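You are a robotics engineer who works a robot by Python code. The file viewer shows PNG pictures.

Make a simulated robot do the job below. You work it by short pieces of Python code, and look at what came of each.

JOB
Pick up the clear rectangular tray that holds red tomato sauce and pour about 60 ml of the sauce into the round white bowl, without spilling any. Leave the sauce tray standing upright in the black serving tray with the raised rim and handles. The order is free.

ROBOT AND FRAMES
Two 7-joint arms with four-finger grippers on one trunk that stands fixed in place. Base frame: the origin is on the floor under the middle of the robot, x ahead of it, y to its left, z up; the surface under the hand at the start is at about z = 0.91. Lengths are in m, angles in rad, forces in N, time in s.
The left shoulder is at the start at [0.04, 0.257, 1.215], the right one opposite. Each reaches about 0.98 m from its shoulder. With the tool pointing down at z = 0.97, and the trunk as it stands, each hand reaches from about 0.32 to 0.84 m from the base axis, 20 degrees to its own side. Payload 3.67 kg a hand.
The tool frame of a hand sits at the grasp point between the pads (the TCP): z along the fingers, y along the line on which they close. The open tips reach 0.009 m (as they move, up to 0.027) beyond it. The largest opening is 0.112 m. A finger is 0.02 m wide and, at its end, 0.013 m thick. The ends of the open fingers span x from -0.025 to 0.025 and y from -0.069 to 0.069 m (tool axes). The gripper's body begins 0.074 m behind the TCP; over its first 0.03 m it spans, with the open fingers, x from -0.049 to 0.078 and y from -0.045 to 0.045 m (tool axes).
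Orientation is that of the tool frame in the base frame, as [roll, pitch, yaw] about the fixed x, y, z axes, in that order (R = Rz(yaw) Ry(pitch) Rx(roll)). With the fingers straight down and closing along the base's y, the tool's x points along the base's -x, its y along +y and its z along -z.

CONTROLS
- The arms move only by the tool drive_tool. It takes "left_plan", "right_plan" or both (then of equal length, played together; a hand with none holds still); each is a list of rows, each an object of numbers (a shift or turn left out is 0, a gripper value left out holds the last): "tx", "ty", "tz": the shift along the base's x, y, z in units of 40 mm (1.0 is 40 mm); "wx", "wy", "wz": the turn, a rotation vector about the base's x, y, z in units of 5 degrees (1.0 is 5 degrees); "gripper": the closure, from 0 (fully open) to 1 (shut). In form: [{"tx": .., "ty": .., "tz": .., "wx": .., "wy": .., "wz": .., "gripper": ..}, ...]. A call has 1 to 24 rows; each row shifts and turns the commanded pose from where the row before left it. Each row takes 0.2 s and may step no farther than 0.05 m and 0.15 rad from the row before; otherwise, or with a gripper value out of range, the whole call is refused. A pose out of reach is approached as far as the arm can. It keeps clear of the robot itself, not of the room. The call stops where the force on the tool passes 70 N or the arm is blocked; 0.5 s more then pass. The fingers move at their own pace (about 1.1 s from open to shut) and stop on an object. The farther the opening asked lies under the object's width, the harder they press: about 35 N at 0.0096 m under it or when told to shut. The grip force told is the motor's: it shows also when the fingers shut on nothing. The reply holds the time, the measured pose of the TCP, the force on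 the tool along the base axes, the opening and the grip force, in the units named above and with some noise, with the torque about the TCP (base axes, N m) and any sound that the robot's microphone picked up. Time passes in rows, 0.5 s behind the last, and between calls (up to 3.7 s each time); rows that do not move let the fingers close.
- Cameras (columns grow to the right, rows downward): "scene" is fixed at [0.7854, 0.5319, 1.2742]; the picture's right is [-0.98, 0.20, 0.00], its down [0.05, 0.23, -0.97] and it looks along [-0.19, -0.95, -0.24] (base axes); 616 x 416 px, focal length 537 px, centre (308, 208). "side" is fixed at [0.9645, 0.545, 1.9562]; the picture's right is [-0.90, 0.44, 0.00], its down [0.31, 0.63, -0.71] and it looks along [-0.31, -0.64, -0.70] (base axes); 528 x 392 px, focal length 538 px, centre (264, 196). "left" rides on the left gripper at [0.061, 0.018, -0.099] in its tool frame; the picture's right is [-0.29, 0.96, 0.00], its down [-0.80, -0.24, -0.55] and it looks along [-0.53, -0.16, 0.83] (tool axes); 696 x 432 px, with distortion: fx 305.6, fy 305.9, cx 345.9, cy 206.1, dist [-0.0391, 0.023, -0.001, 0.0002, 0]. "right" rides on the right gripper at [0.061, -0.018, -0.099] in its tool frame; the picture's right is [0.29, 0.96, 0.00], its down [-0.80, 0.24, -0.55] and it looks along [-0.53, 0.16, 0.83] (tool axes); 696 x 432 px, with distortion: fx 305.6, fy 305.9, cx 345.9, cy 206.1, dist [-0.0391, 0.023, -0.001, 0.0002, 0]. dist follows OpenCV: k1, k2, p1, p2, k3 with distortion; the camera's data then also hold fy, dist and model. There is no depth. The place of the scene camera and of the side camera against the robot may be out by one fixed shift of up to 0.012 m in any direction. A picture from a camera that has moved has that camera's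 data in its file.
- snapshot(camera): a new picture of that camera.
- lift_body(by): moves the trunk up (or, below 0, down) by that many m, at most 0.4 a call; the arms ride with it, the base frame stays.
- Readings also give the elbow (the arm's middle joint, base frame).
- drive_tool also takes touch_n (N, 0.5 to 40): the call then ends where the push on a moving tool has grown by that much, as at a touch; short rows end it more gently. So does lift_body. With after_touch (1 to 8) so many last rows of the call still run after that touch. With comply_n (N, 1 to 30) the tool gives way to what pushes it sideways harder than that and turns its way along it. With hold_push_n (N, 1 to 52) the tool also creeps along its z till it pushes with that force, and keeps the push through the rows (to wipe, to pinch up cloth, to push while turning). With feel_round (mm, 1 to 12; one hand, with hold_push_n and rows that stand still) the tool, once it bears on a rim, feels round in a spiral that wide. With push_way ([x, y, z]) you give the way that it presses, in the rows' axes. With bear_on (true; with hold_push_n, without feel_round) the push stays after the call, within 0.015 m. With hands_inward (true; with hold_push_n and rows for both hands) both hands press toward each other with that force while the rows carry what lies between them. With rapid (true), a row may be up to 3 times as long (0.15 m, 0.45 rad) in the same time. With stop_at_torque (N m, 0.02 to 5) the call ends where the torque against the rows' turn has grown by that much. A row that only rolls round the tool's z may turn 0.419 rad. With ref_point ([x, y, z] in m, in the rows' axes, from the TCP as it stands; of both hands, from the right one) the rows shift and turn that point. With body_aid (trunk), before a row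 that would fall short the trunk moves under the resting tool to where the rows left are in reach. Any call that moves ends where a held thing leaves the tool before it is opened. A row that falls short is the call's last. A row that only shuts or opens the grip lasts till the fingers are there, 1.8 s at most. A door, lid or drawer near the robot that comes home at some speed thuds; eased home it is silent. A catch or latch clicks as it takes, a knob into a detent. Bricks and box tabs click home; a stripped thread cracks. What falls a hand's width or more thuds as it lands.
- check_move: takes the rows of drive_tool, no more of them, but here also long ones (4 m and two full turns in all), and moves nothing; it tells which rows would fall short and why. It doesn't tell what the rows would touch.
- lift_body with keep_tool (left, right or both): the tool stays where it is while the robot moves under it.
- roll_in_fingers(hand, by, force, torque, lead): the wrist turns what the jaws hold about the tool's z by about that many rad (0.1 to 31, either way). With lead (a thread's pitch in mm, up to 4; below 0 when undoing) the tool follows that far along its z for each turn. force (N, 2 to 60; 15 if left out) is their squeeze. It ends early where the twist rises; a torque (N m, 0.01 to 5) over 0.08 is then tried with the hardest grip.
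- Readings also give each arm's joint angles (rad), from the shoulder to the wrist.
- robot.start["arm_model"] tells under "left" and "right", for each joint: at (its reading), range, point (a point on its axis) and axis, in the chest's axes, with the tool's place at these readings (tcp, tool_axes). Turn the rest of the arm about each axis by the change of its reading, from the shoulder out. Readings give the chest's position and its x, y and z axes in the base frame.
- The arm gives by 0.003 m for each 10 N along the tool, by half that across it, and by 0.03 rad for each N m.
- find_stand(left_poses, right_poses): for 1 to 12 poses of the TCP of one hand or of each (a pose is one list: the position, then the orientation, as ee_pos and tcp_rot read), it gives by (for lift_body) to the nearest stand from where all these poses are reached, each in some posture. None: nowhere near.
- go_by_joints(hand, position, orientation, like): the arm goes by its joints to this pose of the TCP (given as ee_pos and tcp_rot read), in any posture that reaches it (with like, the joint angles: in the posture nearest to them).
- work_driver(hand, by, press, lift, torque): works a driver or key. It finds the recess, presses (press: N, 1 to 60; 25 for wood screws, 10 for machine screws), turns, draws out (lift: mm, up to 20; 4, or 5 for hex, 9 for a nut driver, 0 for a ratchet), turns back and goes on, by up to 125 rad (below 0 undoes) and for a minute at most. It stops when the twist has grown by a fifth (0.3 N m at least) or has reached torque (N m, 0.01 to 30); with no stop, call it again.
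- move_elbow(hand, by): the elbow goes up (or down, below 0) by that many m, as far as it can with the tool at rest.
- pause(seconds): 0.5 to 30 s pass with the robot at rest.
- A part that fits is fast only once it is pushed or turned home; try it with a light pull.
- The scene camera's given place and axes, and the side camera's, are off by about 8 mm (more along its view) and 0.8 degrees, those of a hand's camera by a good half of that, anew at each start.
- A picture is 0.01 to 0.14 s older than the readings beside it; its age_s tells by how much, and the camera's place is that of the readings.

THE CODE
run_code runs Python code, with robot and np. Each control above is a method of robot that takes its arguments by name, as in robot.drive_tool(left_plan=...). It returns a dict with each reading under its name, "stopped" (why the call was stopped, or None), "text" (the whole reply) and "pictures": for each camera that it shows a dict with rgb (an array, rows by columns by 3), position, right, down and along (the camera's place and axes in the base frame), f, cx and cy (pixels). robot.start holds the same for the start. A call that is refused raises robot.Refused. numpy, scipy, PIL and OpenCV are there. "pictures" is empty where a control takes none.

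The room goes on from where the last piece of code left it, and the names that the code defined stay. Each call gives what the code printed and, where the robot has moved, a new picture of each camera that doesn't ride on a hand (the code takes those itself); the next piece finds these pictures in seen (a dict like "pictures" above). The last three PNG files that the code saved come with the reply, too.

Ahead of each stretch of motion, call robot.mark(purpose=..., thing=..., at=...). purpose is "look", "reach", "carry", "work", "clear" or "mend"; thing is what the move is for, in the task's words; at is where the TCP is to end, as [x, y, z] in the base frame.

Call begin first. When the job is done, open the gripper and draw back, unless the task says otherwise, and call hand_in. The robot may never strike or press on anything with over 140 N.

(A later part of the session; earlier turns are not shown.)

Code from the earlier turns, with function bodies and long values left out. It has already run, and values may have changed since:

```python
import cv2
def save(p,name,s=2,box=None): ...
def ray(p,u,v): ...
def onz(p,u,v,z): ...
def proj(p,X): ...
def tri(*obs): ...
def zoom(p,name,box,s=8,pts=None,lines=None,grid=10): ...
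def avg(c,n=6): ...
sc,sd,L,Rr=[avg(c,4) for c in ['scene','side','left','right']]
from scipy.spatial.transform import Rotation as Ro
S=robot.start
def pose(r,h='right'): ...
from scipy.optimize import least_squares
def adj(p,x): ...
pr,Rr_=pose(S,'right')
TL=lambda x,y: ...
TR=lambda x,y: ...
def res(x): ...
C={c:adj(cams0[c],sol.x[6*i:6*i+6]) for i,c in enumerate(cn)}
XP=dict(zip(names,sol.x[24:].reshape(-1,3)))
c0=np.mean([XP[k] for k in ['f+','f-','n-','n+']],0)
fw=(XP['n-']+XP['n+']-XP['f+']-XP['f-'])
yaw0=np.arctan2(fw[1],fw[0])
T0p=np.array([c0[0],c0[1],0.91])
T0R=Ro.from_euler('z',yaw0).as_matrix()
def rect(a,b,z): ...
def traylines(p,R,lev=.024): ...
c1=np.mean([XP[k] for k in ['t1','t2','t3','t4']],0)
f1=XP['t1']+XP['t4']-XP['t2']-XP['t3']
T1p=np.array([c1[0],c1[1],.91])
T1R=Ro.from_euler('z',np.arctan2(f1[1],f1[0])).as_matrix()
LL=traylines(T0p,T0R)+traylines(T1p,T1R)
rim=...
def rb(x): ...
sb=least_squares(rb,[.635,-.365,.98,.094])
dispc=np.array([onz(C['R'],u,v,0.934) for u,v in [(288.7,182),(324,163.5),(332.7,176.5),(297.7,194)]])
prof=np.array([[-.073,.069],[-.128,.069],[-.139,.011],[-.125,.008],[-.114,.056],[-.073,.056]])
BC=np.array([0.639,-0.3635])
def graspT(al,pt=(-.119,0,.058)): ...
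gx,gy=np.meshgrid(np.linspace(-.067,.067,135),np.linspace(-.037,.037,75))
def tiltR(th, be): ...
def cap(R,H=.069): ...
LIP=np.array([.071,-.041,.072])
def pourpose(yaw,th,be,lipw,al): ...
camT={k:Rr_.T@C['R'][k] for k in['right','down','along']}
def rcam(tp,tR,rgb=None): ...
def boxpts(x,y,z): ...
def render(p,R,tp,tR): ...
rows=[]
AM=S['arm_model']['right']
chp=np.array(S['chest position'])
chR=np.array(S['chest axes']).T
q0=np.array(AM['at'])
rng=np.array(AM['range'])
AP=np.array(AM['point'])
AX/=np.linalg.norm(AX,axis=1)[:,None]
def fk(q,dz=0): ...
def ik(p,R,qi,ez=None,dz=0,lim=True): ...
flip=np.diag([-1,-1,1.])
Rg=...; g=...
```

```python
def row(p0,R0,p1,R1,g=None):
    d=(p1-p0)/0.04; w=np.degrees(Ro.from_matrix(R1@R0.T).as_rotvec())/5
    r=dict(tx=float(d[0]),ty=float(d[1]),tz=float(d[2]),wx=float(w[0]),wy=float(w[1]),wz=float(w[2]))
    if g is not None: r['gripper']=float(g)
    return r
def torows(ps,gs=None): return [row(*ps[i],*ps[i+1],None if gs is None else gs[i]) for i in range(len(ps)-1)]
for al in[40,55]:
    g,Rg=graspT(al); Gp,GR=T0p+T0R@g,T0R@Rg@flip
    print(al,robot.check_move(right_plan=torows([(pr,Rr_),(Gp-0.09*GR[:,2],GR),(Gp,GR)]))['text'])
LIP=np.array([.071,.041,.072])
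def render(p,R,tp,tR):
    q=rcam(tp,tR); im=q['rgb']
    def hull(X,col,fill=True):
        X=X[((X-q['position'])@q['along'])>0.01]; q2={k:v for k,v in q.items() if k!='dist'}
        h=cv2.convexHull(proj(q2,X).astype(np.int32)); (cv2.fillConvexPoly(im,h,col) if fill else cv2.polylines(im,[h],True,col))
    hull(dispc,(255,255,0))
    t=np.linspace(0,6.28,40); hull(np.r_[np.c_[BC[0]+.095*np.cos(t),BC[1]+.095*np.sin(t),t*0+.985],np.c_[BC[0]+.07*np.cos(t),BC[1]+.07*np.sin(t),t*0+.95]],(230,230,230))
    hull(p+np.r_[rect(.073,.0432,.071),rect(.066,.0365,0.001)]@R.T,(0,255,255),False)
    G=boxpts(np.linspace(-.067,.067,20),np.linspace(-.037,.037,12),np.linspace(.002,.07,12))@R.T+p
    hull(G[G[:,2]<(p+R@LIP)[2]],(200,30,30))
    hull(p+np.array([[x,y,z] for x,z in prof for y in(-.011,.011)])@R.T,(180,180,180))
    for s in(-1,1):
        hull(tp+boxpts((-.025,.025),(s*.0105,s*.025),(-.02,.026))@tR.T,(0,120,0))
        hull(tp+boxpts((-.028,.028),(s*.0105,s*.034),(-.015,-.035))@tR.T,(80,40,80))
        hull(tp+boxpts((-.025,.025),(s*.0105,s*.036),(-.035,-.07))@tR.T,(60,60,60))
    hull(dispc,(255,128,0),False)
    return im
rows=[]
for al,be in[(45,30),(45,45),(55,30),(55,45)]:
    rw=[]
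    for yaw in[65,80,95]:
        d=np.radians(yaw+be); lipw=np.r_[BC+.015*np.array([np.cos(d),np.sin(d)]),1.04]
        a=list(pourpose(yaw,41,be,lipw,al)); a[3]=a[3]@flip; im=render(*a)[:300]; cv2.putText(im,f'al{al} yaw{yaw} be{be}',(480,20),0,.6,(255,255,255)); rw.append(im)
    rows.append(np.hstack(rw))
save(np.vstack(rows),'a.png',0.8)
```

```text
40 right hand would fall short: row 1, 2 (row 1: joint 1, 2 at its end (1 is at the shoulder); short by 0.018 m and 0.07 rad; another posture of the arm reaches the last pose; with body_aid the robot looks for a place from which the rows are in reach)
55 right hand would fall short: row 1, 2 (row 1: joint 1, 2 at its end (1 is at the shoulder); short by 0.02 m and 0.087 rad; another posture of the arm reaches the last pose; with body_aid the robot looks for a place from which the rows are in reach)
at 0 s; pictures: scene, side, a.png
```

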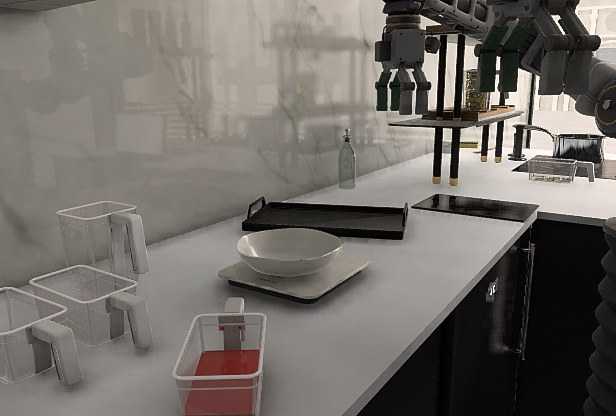

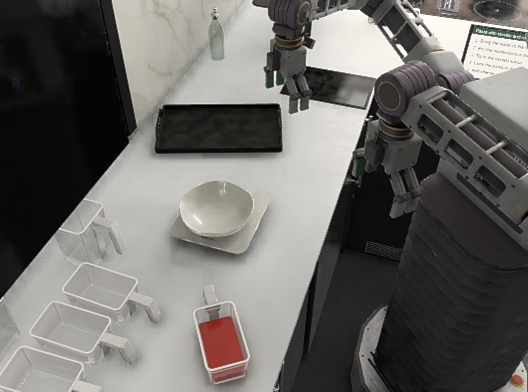

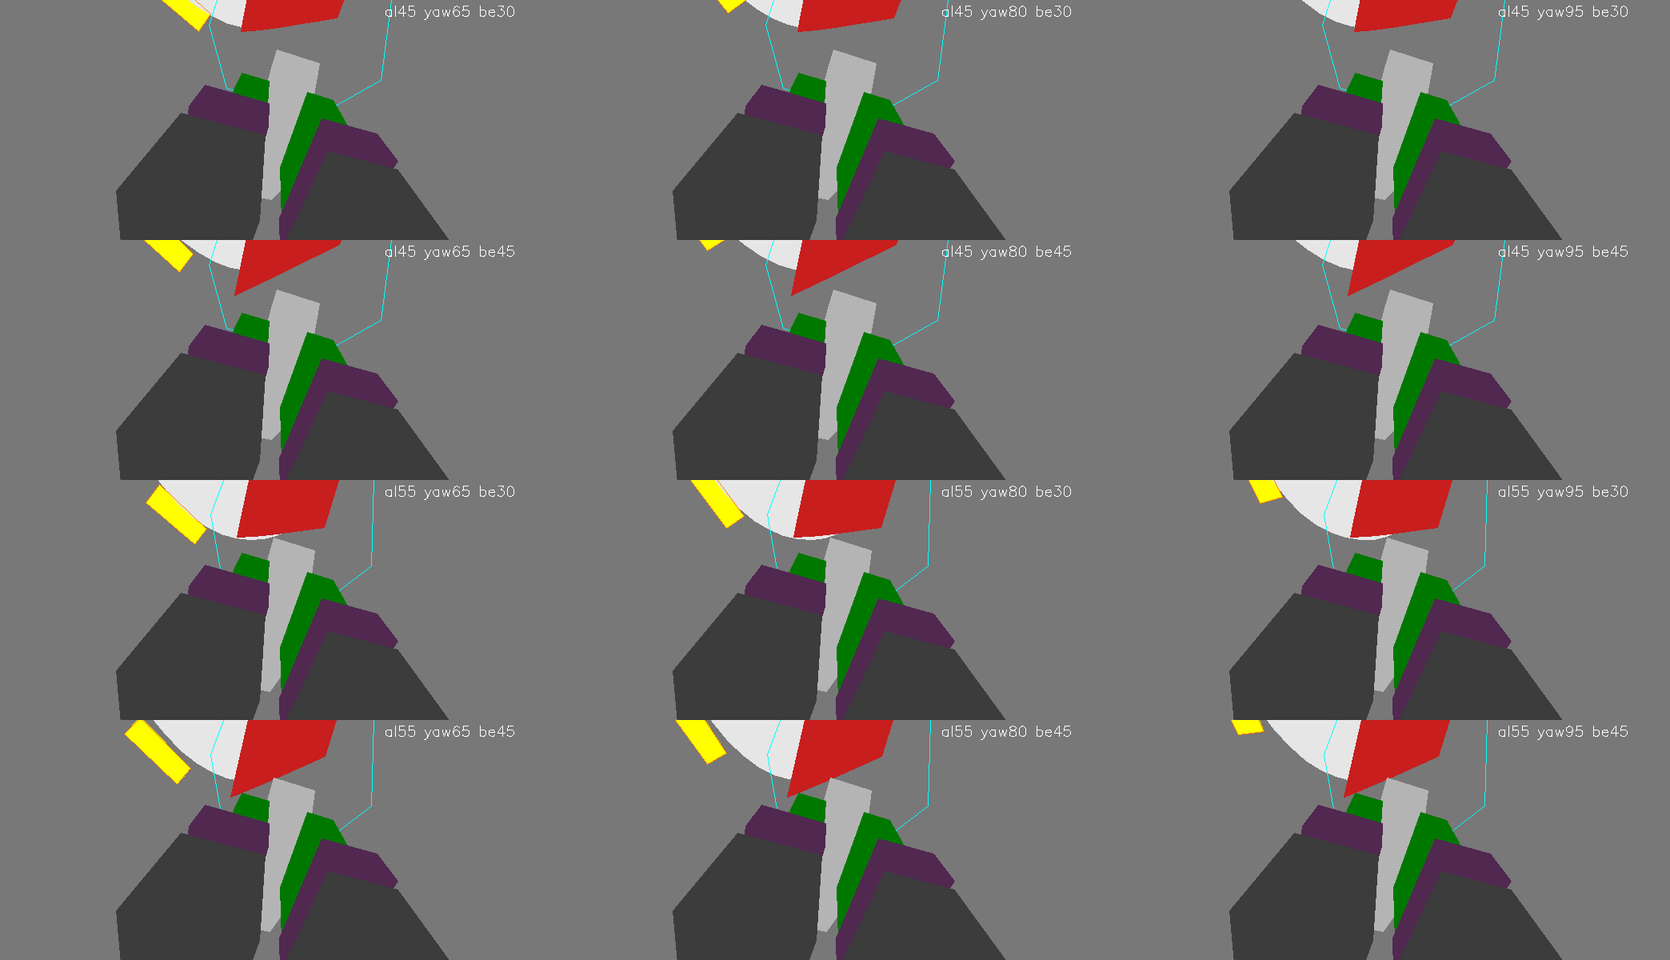

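```python
AL=57
g,Rg=graspT(AL,(-.118,0,.056)); Rg=Rg@flip
Gp,GR=T0p+T0R@g,T0R@Rg
Pre=Gp-0.06*GR[:,2]+[0,0,0.06]
print(Gp,Pre)
qi=np.array([1.5,.55,-1.6,1.0,-.7,1.05,-1.4])
for ez in[1.12,1.17,1.22,1.27]:
    q,e=ik(Pre,GR,qi,ez); print('pre',ez,q.round(2),round(e,3),fk(q)[2][3].round(2))
    path=[fk(q0+(q-q0)*s) for s in np.linspace(0,1,9)]
    print('   ',[a[0].round(2).tolist() for a in path])
def pourT(yaw,th,be,lipw):
    R=Ro.from_euler('z',yaw,degrees=True).as_matrix()@tiltR(th,be); return np.array(lipw)-R@LIP,R
def tool(p,R): return p+R@g,R@Rg
d=np.radians(65+45); A=tool(*pourT(65,41,45,np.r_[BC+.015*np.array([np.cos(d),np.sin(d)]),1.04]))
BT=np.mean([XP[k] for k in['b1','b2','b3','b4']],0); ba=XP['b1']+XP['b3']-XP['b2']-XP['b4']; ba[2]=0; ba/=np.linalg.norm(ba); print(BT,ba)
Pp=BT+0.065*ba; Pp[2]=.914; B=tool(Pp,np.eye(3))
for nm,X,qq in[('grasp',(Gp,GR),qi),('pour',A,[1.5,1.2,-1.5,1.6,-.8,1.5,-.6]),('place',B,[1.6,2.1,-1.7,2,-1.9,.7,0]),('place2',B,[-.8,.8,1,2,-1.9,.7,0])]:
    for ez in[1.05,1.12,1.2,1.28]:
        q,e=ik(*X,np.array(qq),ez); print(nm,X[0].round(3),ez,q.round(2),round(e,3),fk(q)[2][3].round(2))
print('black handle top',tri((C['sc'],406,202.5),(C['sd'],278,109)),tri((C['sc'],262.5,196.5),(C['sd'],159.5,108.5)))
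```

```text
[ 0.7526 -0.1373  0.966 ] [ 0.744  -0.1868  1.0587]
pre 1.12 [ 1.17  0.64 -0.91  1.06 -1.16  1.32 -1.16] 0.0 [ 0.32 -0.45  1.12]
    [[0.41, -0.43, 1.22], [0.44, -0.46, 1.2], [0.48, -0.48, 1.18], [0.52, -0.48, 1.15], [0.57, -0.45, 1.11], [0.62, -0.41, 1.09], [0.67, -0.35, 1.07], [0.71, -0.27, 1.06], [0.74, -0.19, 1.06]]
pre 1.17 [ 1.38  0.72 -1.32  1.06 -0.84  1.19 -1.25] 0.0 [ 0.32 -0.46  1.17]
    [[0.41, -0.43, 1.22], [0.44, -0.45, 1.2], [0.47, -0.46, 1.17], [0.52, -0.46, 1.13], [0.57, -0.43, 1.1], [0.62, -0.38, 1.08], [0.66, -0.32, 1.06], [0.71, -0.25, 1.06], [0.74, -0.19, 1.06]]
pre 1.22 [ 1.6   0.73 -1.73  1.06 -0.51  1.1  -1.38] 0.0 [ 0.33 -0.47  1.22]
    [[0.41, -0.43, 1.22], [0.43, -0.45, 1.19], [0.47, -0.45, 1.16], [0.51, -0.43, 1.12], [0.56, -0.39, 1.09], [0.61, -0.34, 1.07], [0.66, -0.28, 1.06], [0.7, -0.22, 1.05], [0.74, -0.19, 1.06]]
pre 1.27 [ 1.81  0.66 -2.14  1.06 -0.14  1.05 -1.55] 0.0 [ 0.33 -0.45  1.27]
    [[0.41, -0.43, 1.22], [0.43, -0.44, 1.18], [0.46, -0.43, 1.14], [0.51, -0.4, 1.11], [0.56, -0.35, 1.08], [0.6, -0.28, 1.06], [0.65, -0.23, 1.05], [0.69, -0.19, 1.04], [0.74, -0.19, 1.06]]
[ 0.4725 -0.7416  0.9321] [ 0.9068 -0.4216  0.    ]
grasp [ 0.753 -0.137  0.966] 1.05 [ 0.96  0.42 -0.61  0.97 -1.49  1.34 -1.23] 0.0 [ 0.33 -0.38  1.05]
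grasp [ 0.753 -0.137  0.966] 1.12 [ 1.22  0.59 -1.24  0.97 -0.93  1.11 -1.32] 0.0 [ 0.34 -0.43  1.12]
grasp [ 0.753 -0.137  0.966] 1.2 [ 1.55  0.58 -1.92  0.97 -0.3   0.97 -1.55] 0.0 [ 0.35 -0.43  1.2 ]
grasp [ 0.753 -0.137  0.966] 1.28 [ 1.81  0.4  -2.57  0.97  0.41  0.98 -1.87] 0.013 [ 0.37 -0.38  1.27]
pour [ 0.581 -0.51   1.135] 1.05 [ 0.48  0.93  0.24  1.73 -1.89  1.75 -1.25] 0.0 [ 0.16 -0.54  1.05]
pour [ 0.581 -0.51   1.135] 1.12 [ 0.37  1.23  0.11  1.73 -1.63  1.49 -1.2 ] 0.0 [ 0.11 -0.59  1.12]
pour [ 0.581 -0.51   1.135] 1.2 [ 0.32  1.49 -0.04  1.73 -1.39  1.25 -1.22] 0.0 [ 0.08 -0.61  1.2 ]
pour [ 0.581 -0.51   1.135] 1.28 [ 2.78  1.55 -2.57  1.73 -1.31  1.17 -1.24] 0.099 [ 0.08 -0.61  1.23]
place [ 0.413 -0.769  0.97 ] 1.05 [ 2.37  2.31 -2.11  1.65 -1.47  0.89 -0.73] 0.0 [-0.1  -0.54  1.05]
place [ 0.413 -0.769  0.97 ] 1.12 [ 2.05  2.19 -2.04  1.65 -1.2   0.69 -0.8 ] 0.0 [-0.11 -0.56  1.12]
place [ 0.413 -0.769  0.97 ] 1.2 [ 1.62  2.09 -1.89  1.65 -0.78  0.5  -1.02] 0.0 [-0.11 -0.58  1.2 ]
place [ 0.413 -0.769  0.97 ] 1.28 [ 1.06  2.04 -1.61  1.65 -0.07  0.4  -1.53] 0.0 [-0.07 -0.58  1.28]
place2 [ 0.413 -0.769  0.97 ] 1.05 [-0.77  0.83  1.04  1.65 -1.47  0.89 -0.73] 0.0 [-0.1  -0.54  1.05]
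place2 [ 0.413 -0.769  0.97 ] 1.12 [-1.09  0.95  1.1   1.65 -1.2   0.69 -0.8 ] 0.0 [-0.11 -0.56  1.12]
place2 [ 0.413 -0.769  0.97 ] 1.2 [-1.15  0.97  1.12  1.65 -1.15  0.66 -0.82] 0.029 [-0.11 -0.56  1.13]
place2 [ 0.413 -0.769  0.97 ] 1.28 [-1.15  0.97  1.12  1.64 -1.15  0.66 -0.82] 0.062 [-0.11 -0.56  1.13]
black handle top (array([ 0.2865, -0.6953,  0.9633]), [0.003, 0.003]) (array([ 0.6241, -0.8681,  0.959 ]), [0.0006, 0.0006])
at 0 s; pictures: none, as the robot has not moved
```

```python
Pre=Gp-0.05*GR[:,2]+[0,0,0.08]
qpre,_=ik(Pre,GR,qi,1.17)
robot.mark(purpose='reach',thing='clear rectangular tray with tomato sauce',at=Gp.tolist())
r=robot.go_by_joints(hand='right',position=Pre.tolist(),orientation=Ro.from_matrix(GR).as_euler('xyz').tolist(),like=qpre.tolist())
print(r['text'])
def rsnap():
    s=robot.snapshot(camera='right'); pic=s['pictures']['right']
    # tool pose from the nominal camera pose, then calibrated camera
    M0=np.array([Rr[k] for k in['right','down','along']]).T; M=np.array([pic[k] for k in['right','down','along']]).T
    D=Ro.from_matrix(M@M0.T).as_matrix(); tR=D@Rr_; tp=pic['position']+D@(pr-Rr['position'])
    return rcam(tp,tR,pic['rgb']),s
q,s=rsnap(); zoom(q,'a.png',(0,0,696,432),2,lines=traylines(T0p,T0R),grid=50)
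```

```text
time_s: 5.2
left_ee_pos: [0.4296, -0.0083, 1.2616]
left_tcp_rot: [3.139, -0.002, -3.139]
left_ft_force: [0.4, -0.4, -0.9]
left_wrist_torque: [0.0, 0.0, 0.0]
left_grip_width: 0.1119
left_gripper_force: 0.1
left_joint angles: [2.114, 0.417, -1.492, 1.73, -1.028, 1.772, -1.752]
left_elbow: [0.3234, 0.3664, 1.3907]
right_ee_pos: [0.7466, -0.179, 1.0712]
right_tcp_rot: [-3.137, -0.992, 1.394]
right_ft_force: [0.1, 0.9, 0.5]
right_wrist_torque: [-0.01, -0.03, 0.0]
right_grip_width: 0.112
right_gripper_force: 0.1
right_joint angles: [1.365, 0.71, -1.243, 1.084, -0.901, 1.206, -1.197]
right_elbow: [0.3214, -0.4615, 1.1684]
trunk travel left (down, up): [-0.336, 0.177]
chest position: [0.0065, -0.0015, 1.214]
chest axes: [[1.0, 0.0, -0.0052], [0.0, 1.0, 0.0011], [0.0052, -0.0011, 1.0]]
at 5 s; pictures: scene, side, a.png
```

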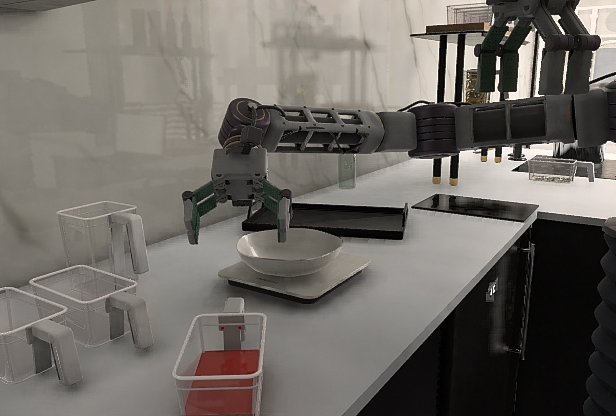

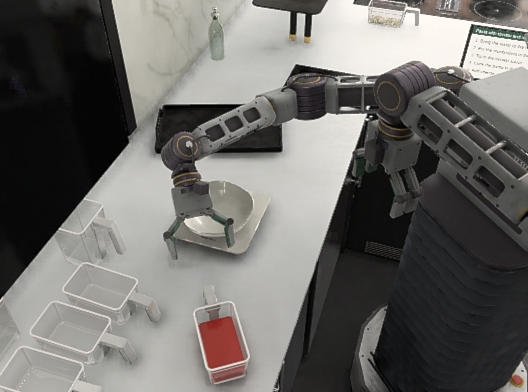

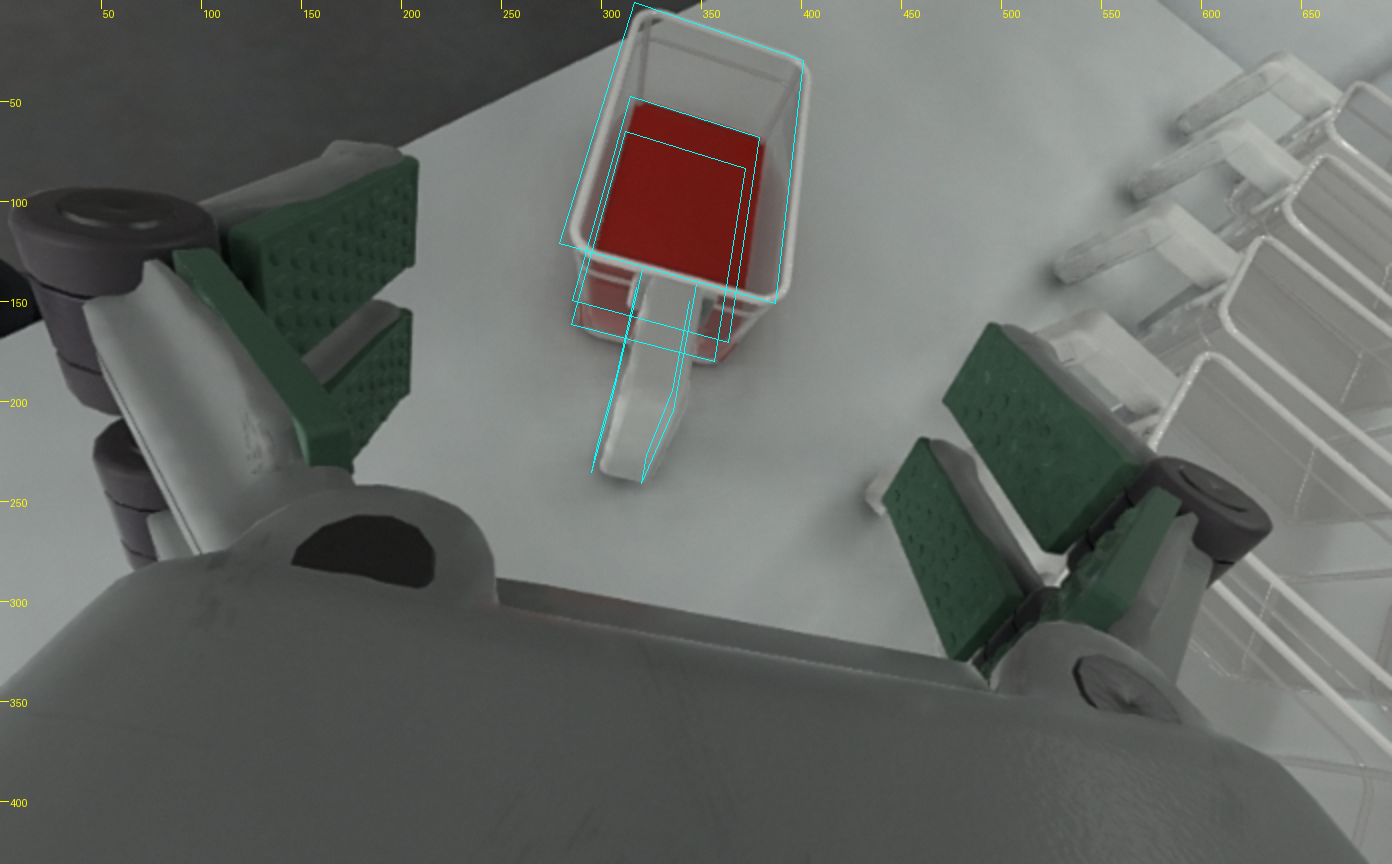

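```python
def fixed(c,pic):
    q=dict(C[c]); q['rgb']=pic['rgb']; return q
p,R=pose(r)
tp=np.array([p+R@np.array([x,y,0.009]) for x in (-.025,-.005,.005,.025) for y in (-.056,.056)])
zoom(fixed('sc',seen['scene']),'a.png',(165,140,325,270),7,pts=tp)
zoom(fixed('sd',seen['side']),'b.png',(150,175,260,275),9,pts=tp)
zoom(q,'c.png',(260,0,420,250),5,lines=traylines(T0p+T0R@[0,-.003,0],T0R))
up=(Gp+[0,0,.12],GR)
A0=tool(*pourT(65,0,45,np.r_[BC,1.10]))
print(robot.check_move(right_plan=torows([(p,R),(Gp,GR),up,A0,A,A0,(B[0]+[0,0,.09],B[1]),B]))['text'])
```

```text
every row is in reach
at 5 s; pictures: scene, side, a.png, b.png, c.png
```

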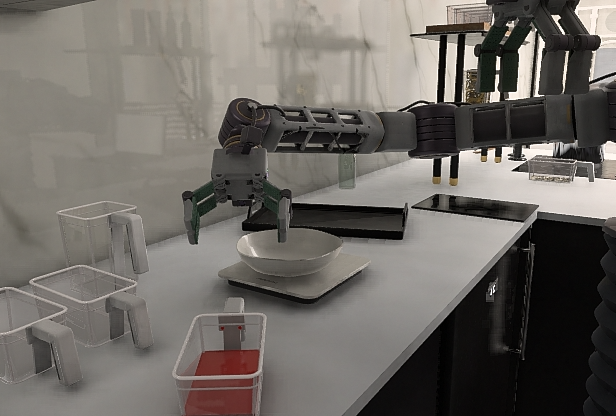

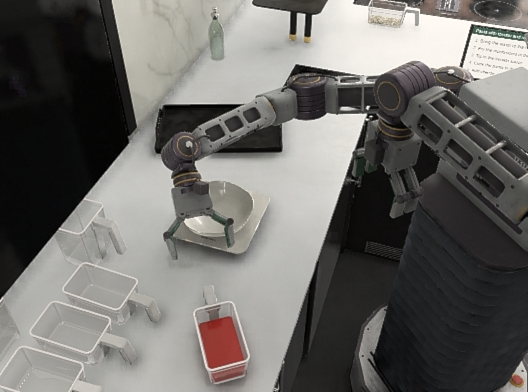

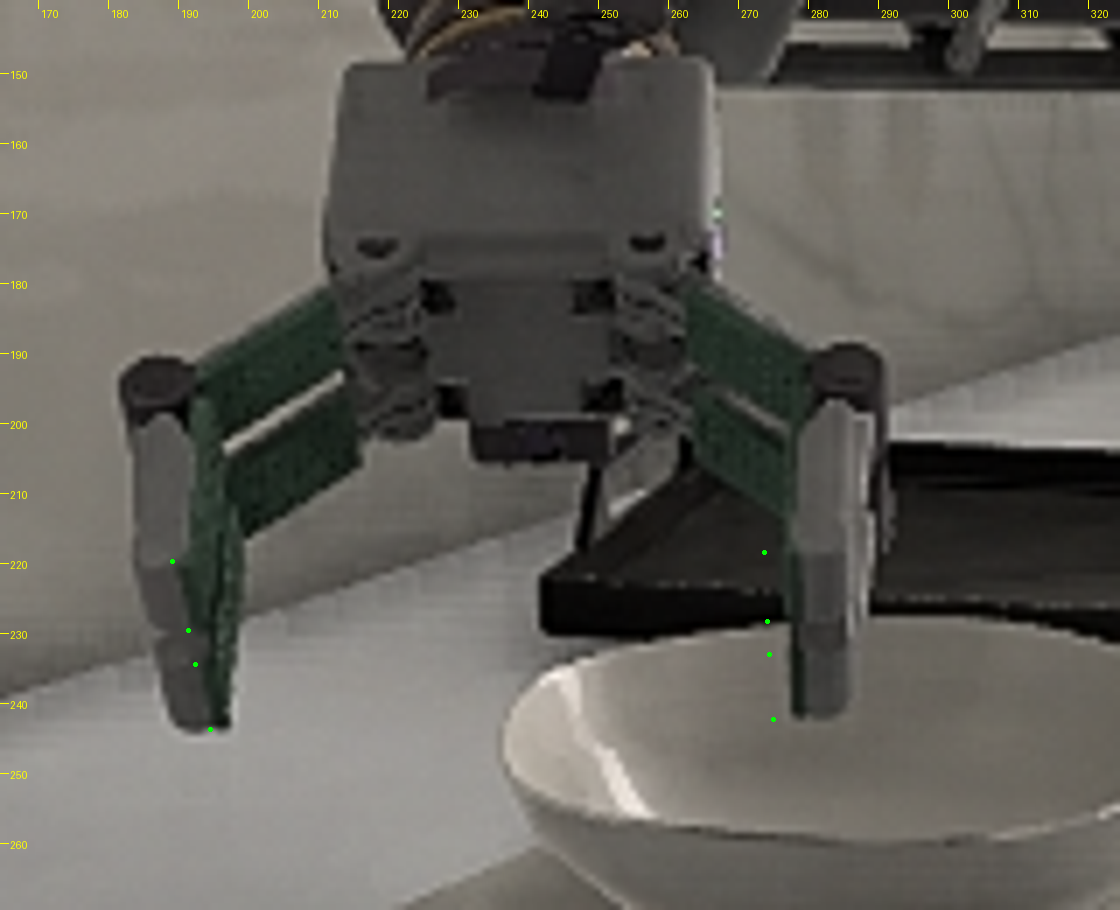

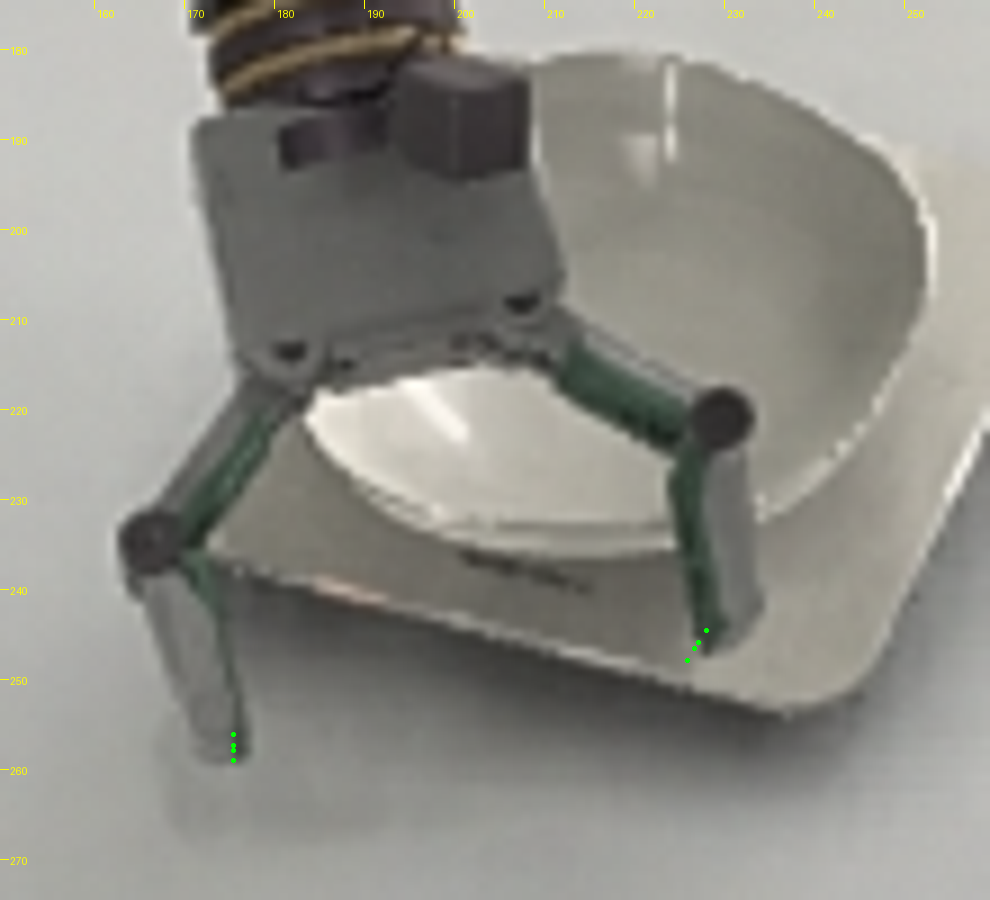

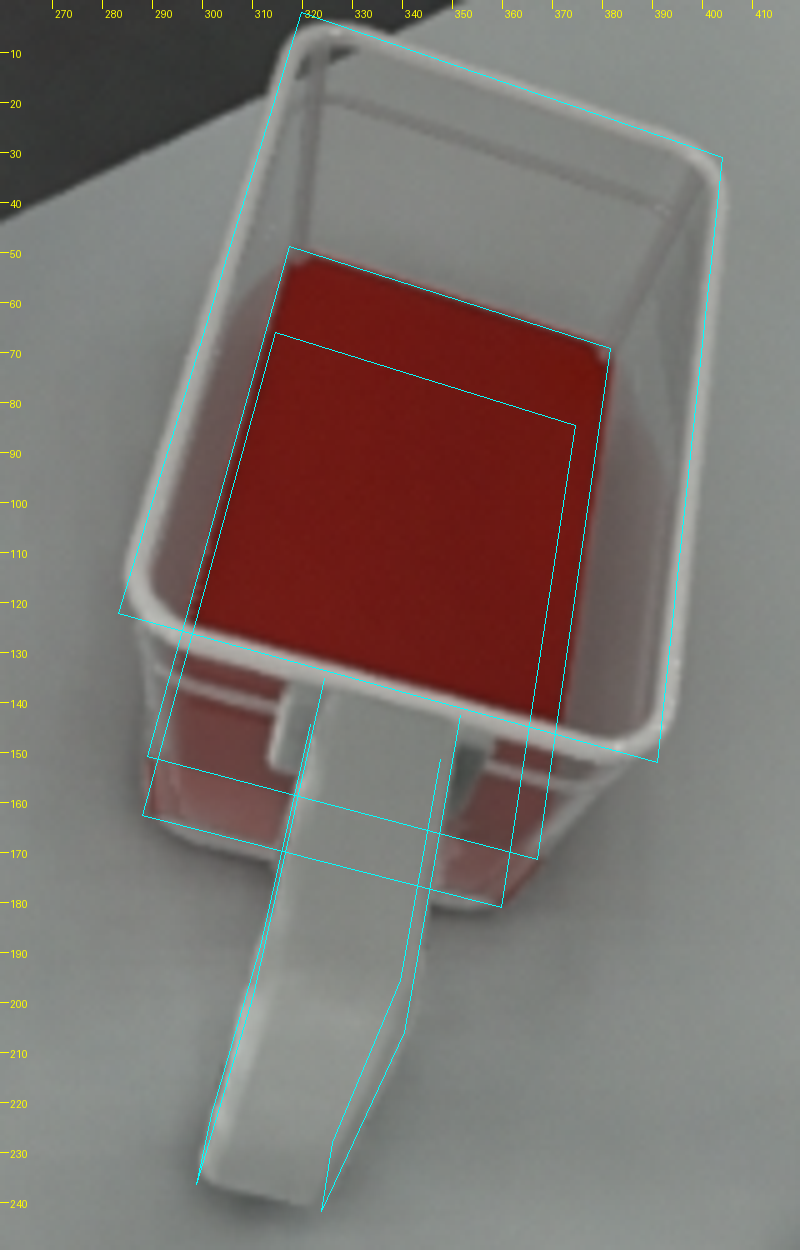

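```python
T0c=T0p+T0R@[0,-.0035,0]; Gp=T0c+T0R@g
def ease(n): 
    s=np.linspace(0,1,n+1); return s*s*(3-2*s)
def bez(pts,s):
    pts=[np.array(a,float) for a in pts]
    while len(pts)>1: pts=[a+(b-a)*s for a,b in zip(pts,pts[1:])]
    return pts[0]
cmd=(Pre,GR)
ps=[(bez([Pre,Gp-0.03*GR[:,2]+[0,0,.01],Gp],s),GR) for s in ease(8)]
gs=[.1,.2,.3,.4,.45,.5,.5,.5]
plan=torows(ps,gs)+[{'gripper':.55},{'gripper':1.0},{'gripper':1.0}]
robot.mark(purpose='reach',thing='clear rectangular tray with tomato sauce',at=Gp.tolist())
r=robot.drive_tool(right_plan=plan); cmd=(Gp,GR)
def rt(r): print('\n'.join(l for l in r['text'].split('\n') if not l.startswith(('left_','chest a','trunk'))), '\nstopped:',r['stopped'])
rt(r); print(Gp)
q,s=rsnap(); qg=q; rg=r; zoom(q,'a.png',(0,0,696,432),2,lines=traylines(T0c,T0R),grid=50)
zoom(fixed('sc',robot.snapshot(camera='scene')['pictures']['scene']),'b.png',(150,200,330,416),5)
zoom(robot.snapshot(camera='left')['pictures']['left'],'c.png',(220,200,450,330),6)
```

```text
time_s: 9.1
right_ee_pos: [0.7551, -0.1378, 0.965]
right_tcp_rot: [3.142, -0.99, 1.397]
right_ft_force: [-0.6, 0.3, -2.2]
right_mean force: [0.38, -0.53, -0.24]
right_wrist_torque: [-0.22, 0.09, -0.03]
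right_grip_width: 0.0237
right_gripper_force: 35.0
right_joint angles: [1.232, 0.599, -1.255, 0.993, -0.927, 1.1, -1.311]
right_elbow: [0.3335, -0.4278, 1.1222]
right joints allow a turn about the tool's z of: [4.712, -1.745]
chest position: [0.0069, -0.0013, 1.214] 
stopped: None
[ 0.7561 -0.1378  0.966 ]
at 9 s; pictures: scene, side, a.png, b.png, c.png
```

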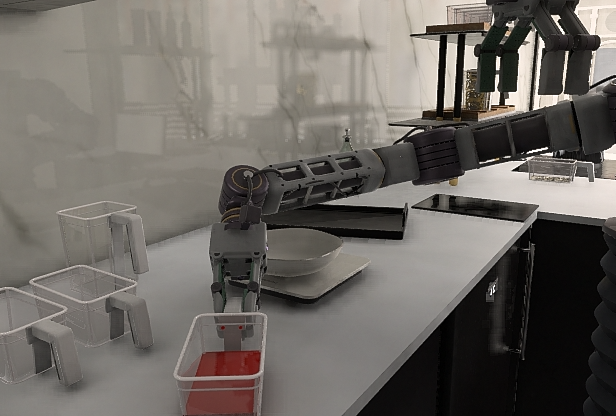

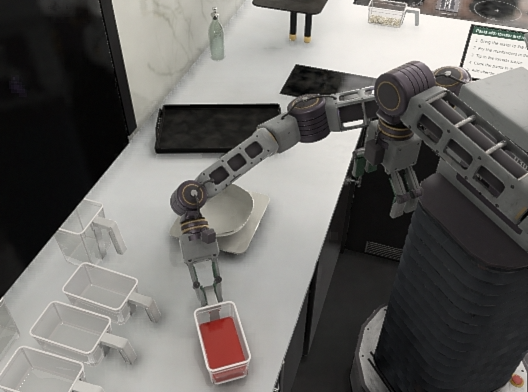

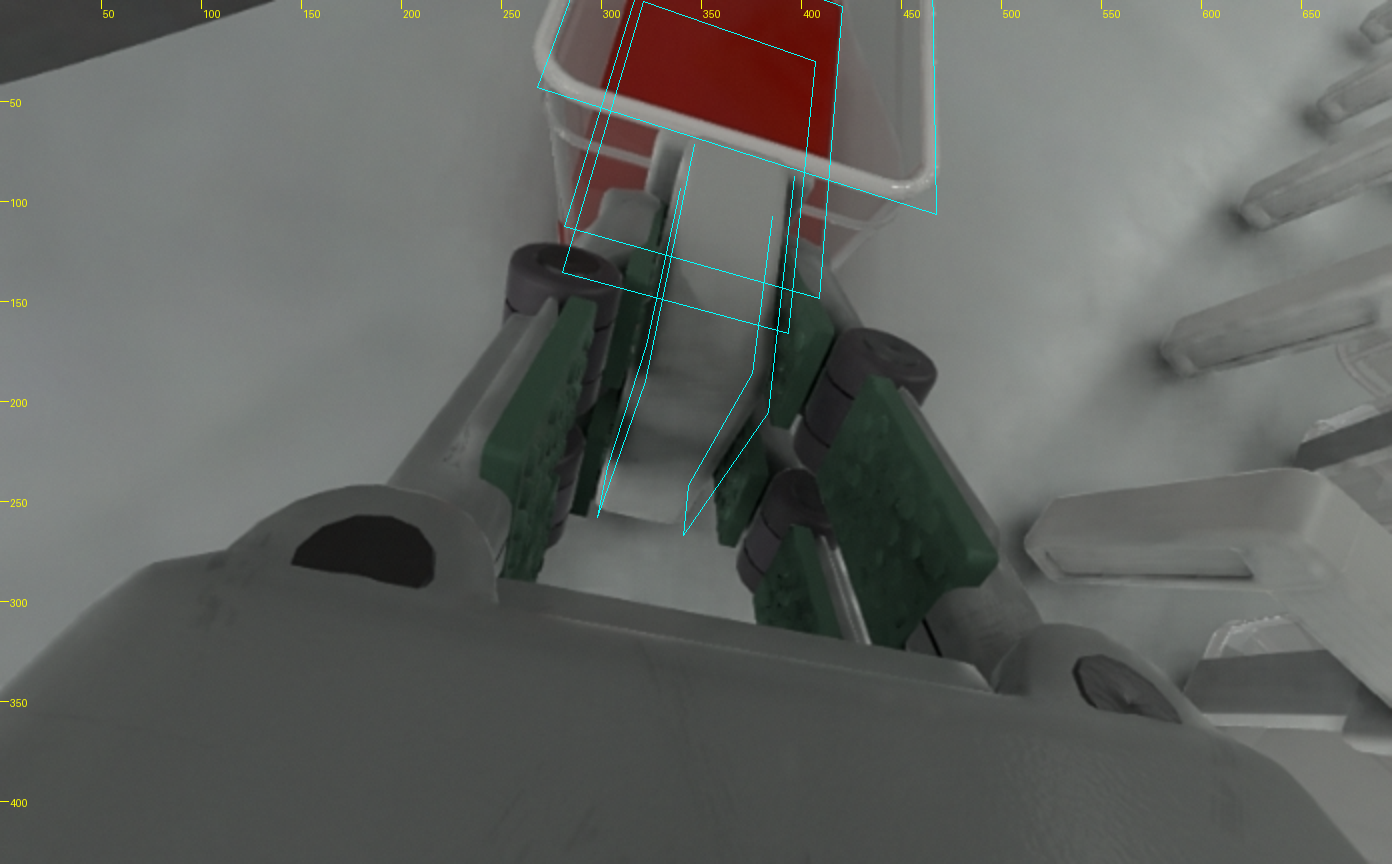

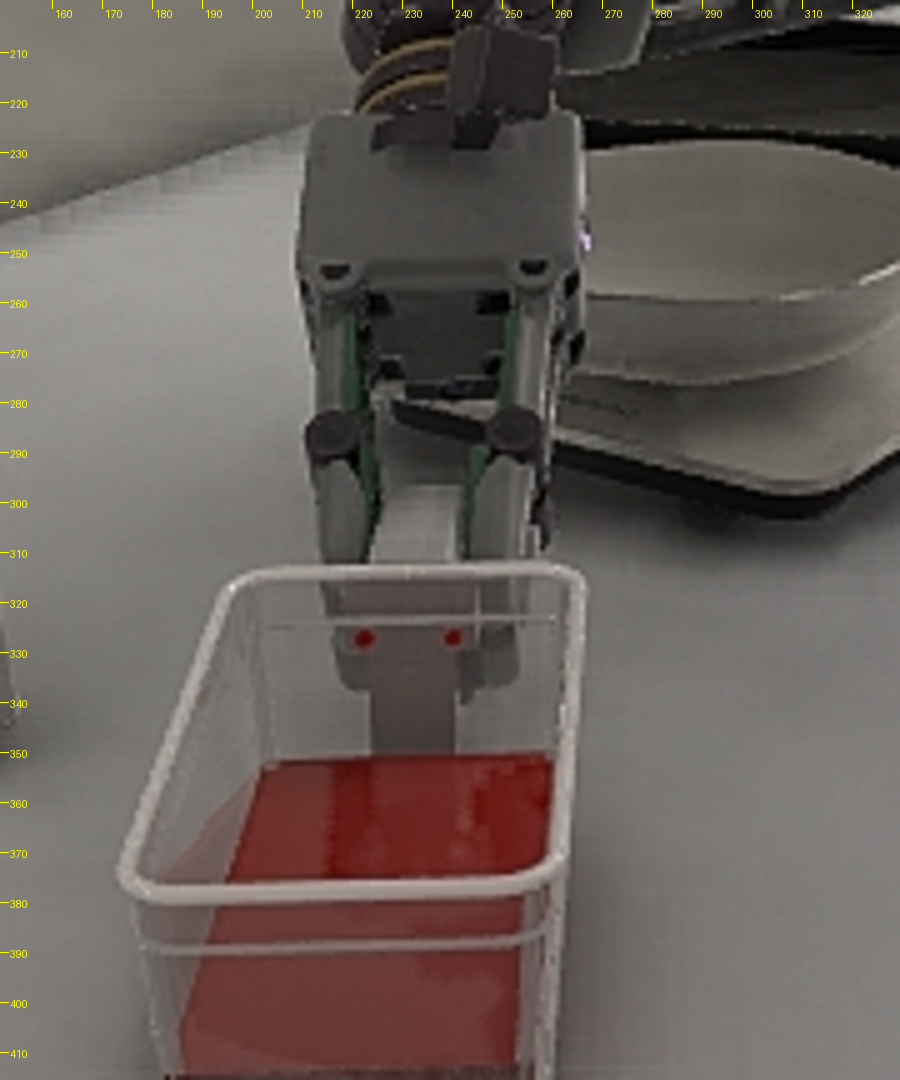

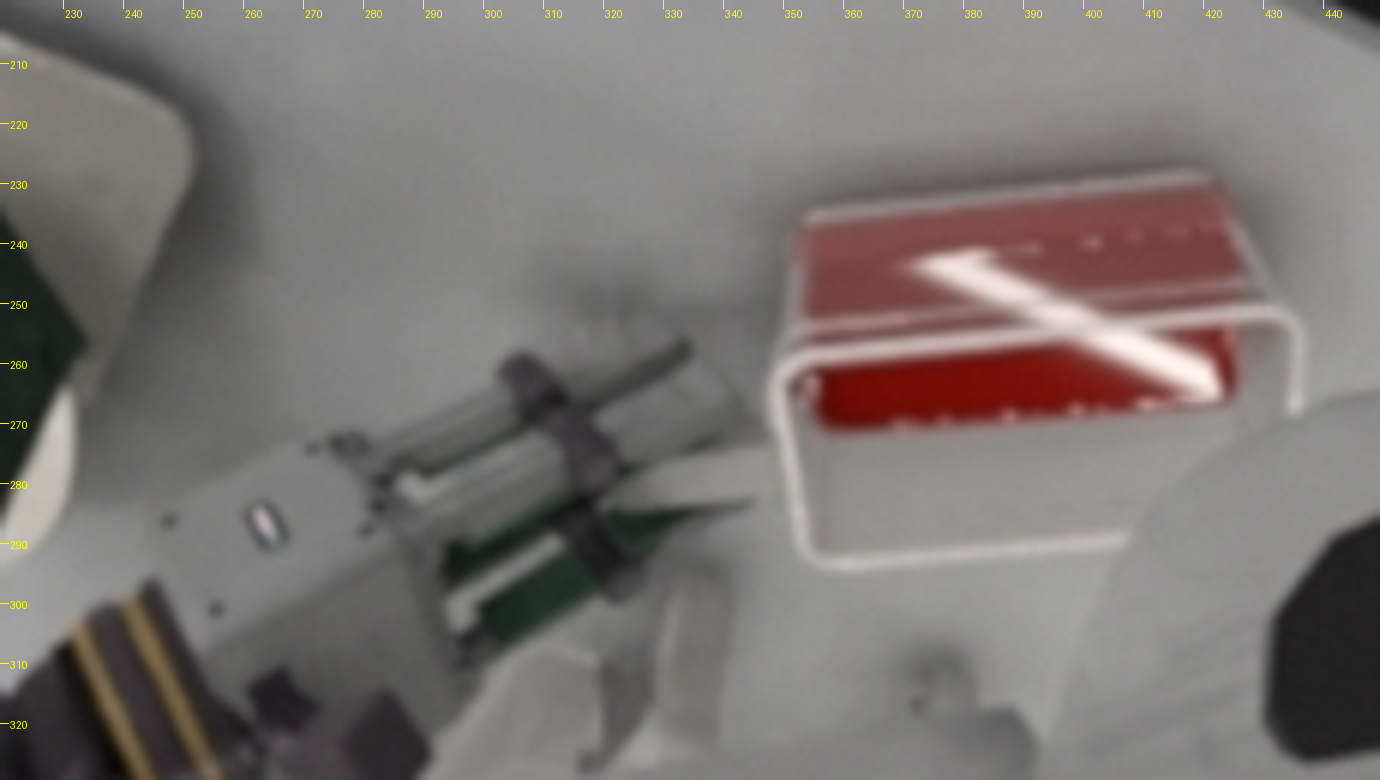

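```python
Up=Gp+[-.005,-.008,0.09]
robot.mark(purpose='carry',thing='clear rectangular tray with tomato sauce',at=[0.585,-0.52,1.11])
r=robot.drive_tool(right_plan=torows([(bez([Gp,Gp+[0,0,.045],Up],s),GR) for s in ease(7)])+[{},{}]); cmd=(Up,GR); rt(r)
q,s=rsnap()
save(np.hstack([qg['rgb'][:300,200:520],q['rgb'][:300,200:520]]),'a.png',2.3)
p,R=pose(r); g=np.array([-.120,0,.0555])
def trayof(p,R): Rt=R@Rg.T; return p-Rt@g,Rt
LL=traylines(*trayof(p+[-.003,0,0],R))
zoom(fixed('sc',robot.snapshot(camera='scene')['pictures']['scene']),'b.png',(150,180,330,400),5,lines=LL)
zoom(fixed('sd',robot.snapshot(camera='side')['pictures']['side']),'c.png',(160,230,280,380),7,lines=LL)
```

```text
time_s: 11.1
right_ee_pos: [0.7508, -0.1464, 1.0574]
right_tcp_rot: [-3.14, -0.996, 1.399]
right_ft_force: [0.7, 0.5, -3.3]
right_mean force: [-0.04, 0.33, -2.98]
right_wrist_torque: [-0.33, 0.06, -0.02]
right_grip_width: 0.0237
right_gripper_force: 35.1
right_joint angles: [1.356, 0.668, -1.267, 1.087, -0.908, 1.15, -1.187]
right_elbow: [0.3306, -0.4494, 1.164]
right joints allow a turn about the tool's z of: [4.712, -1.745]
chest position: [0.007, -0.0014, 1.2136] 
stopped: None
at 11 s; pictures: scene, side, a.png, b.png, c.png
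```

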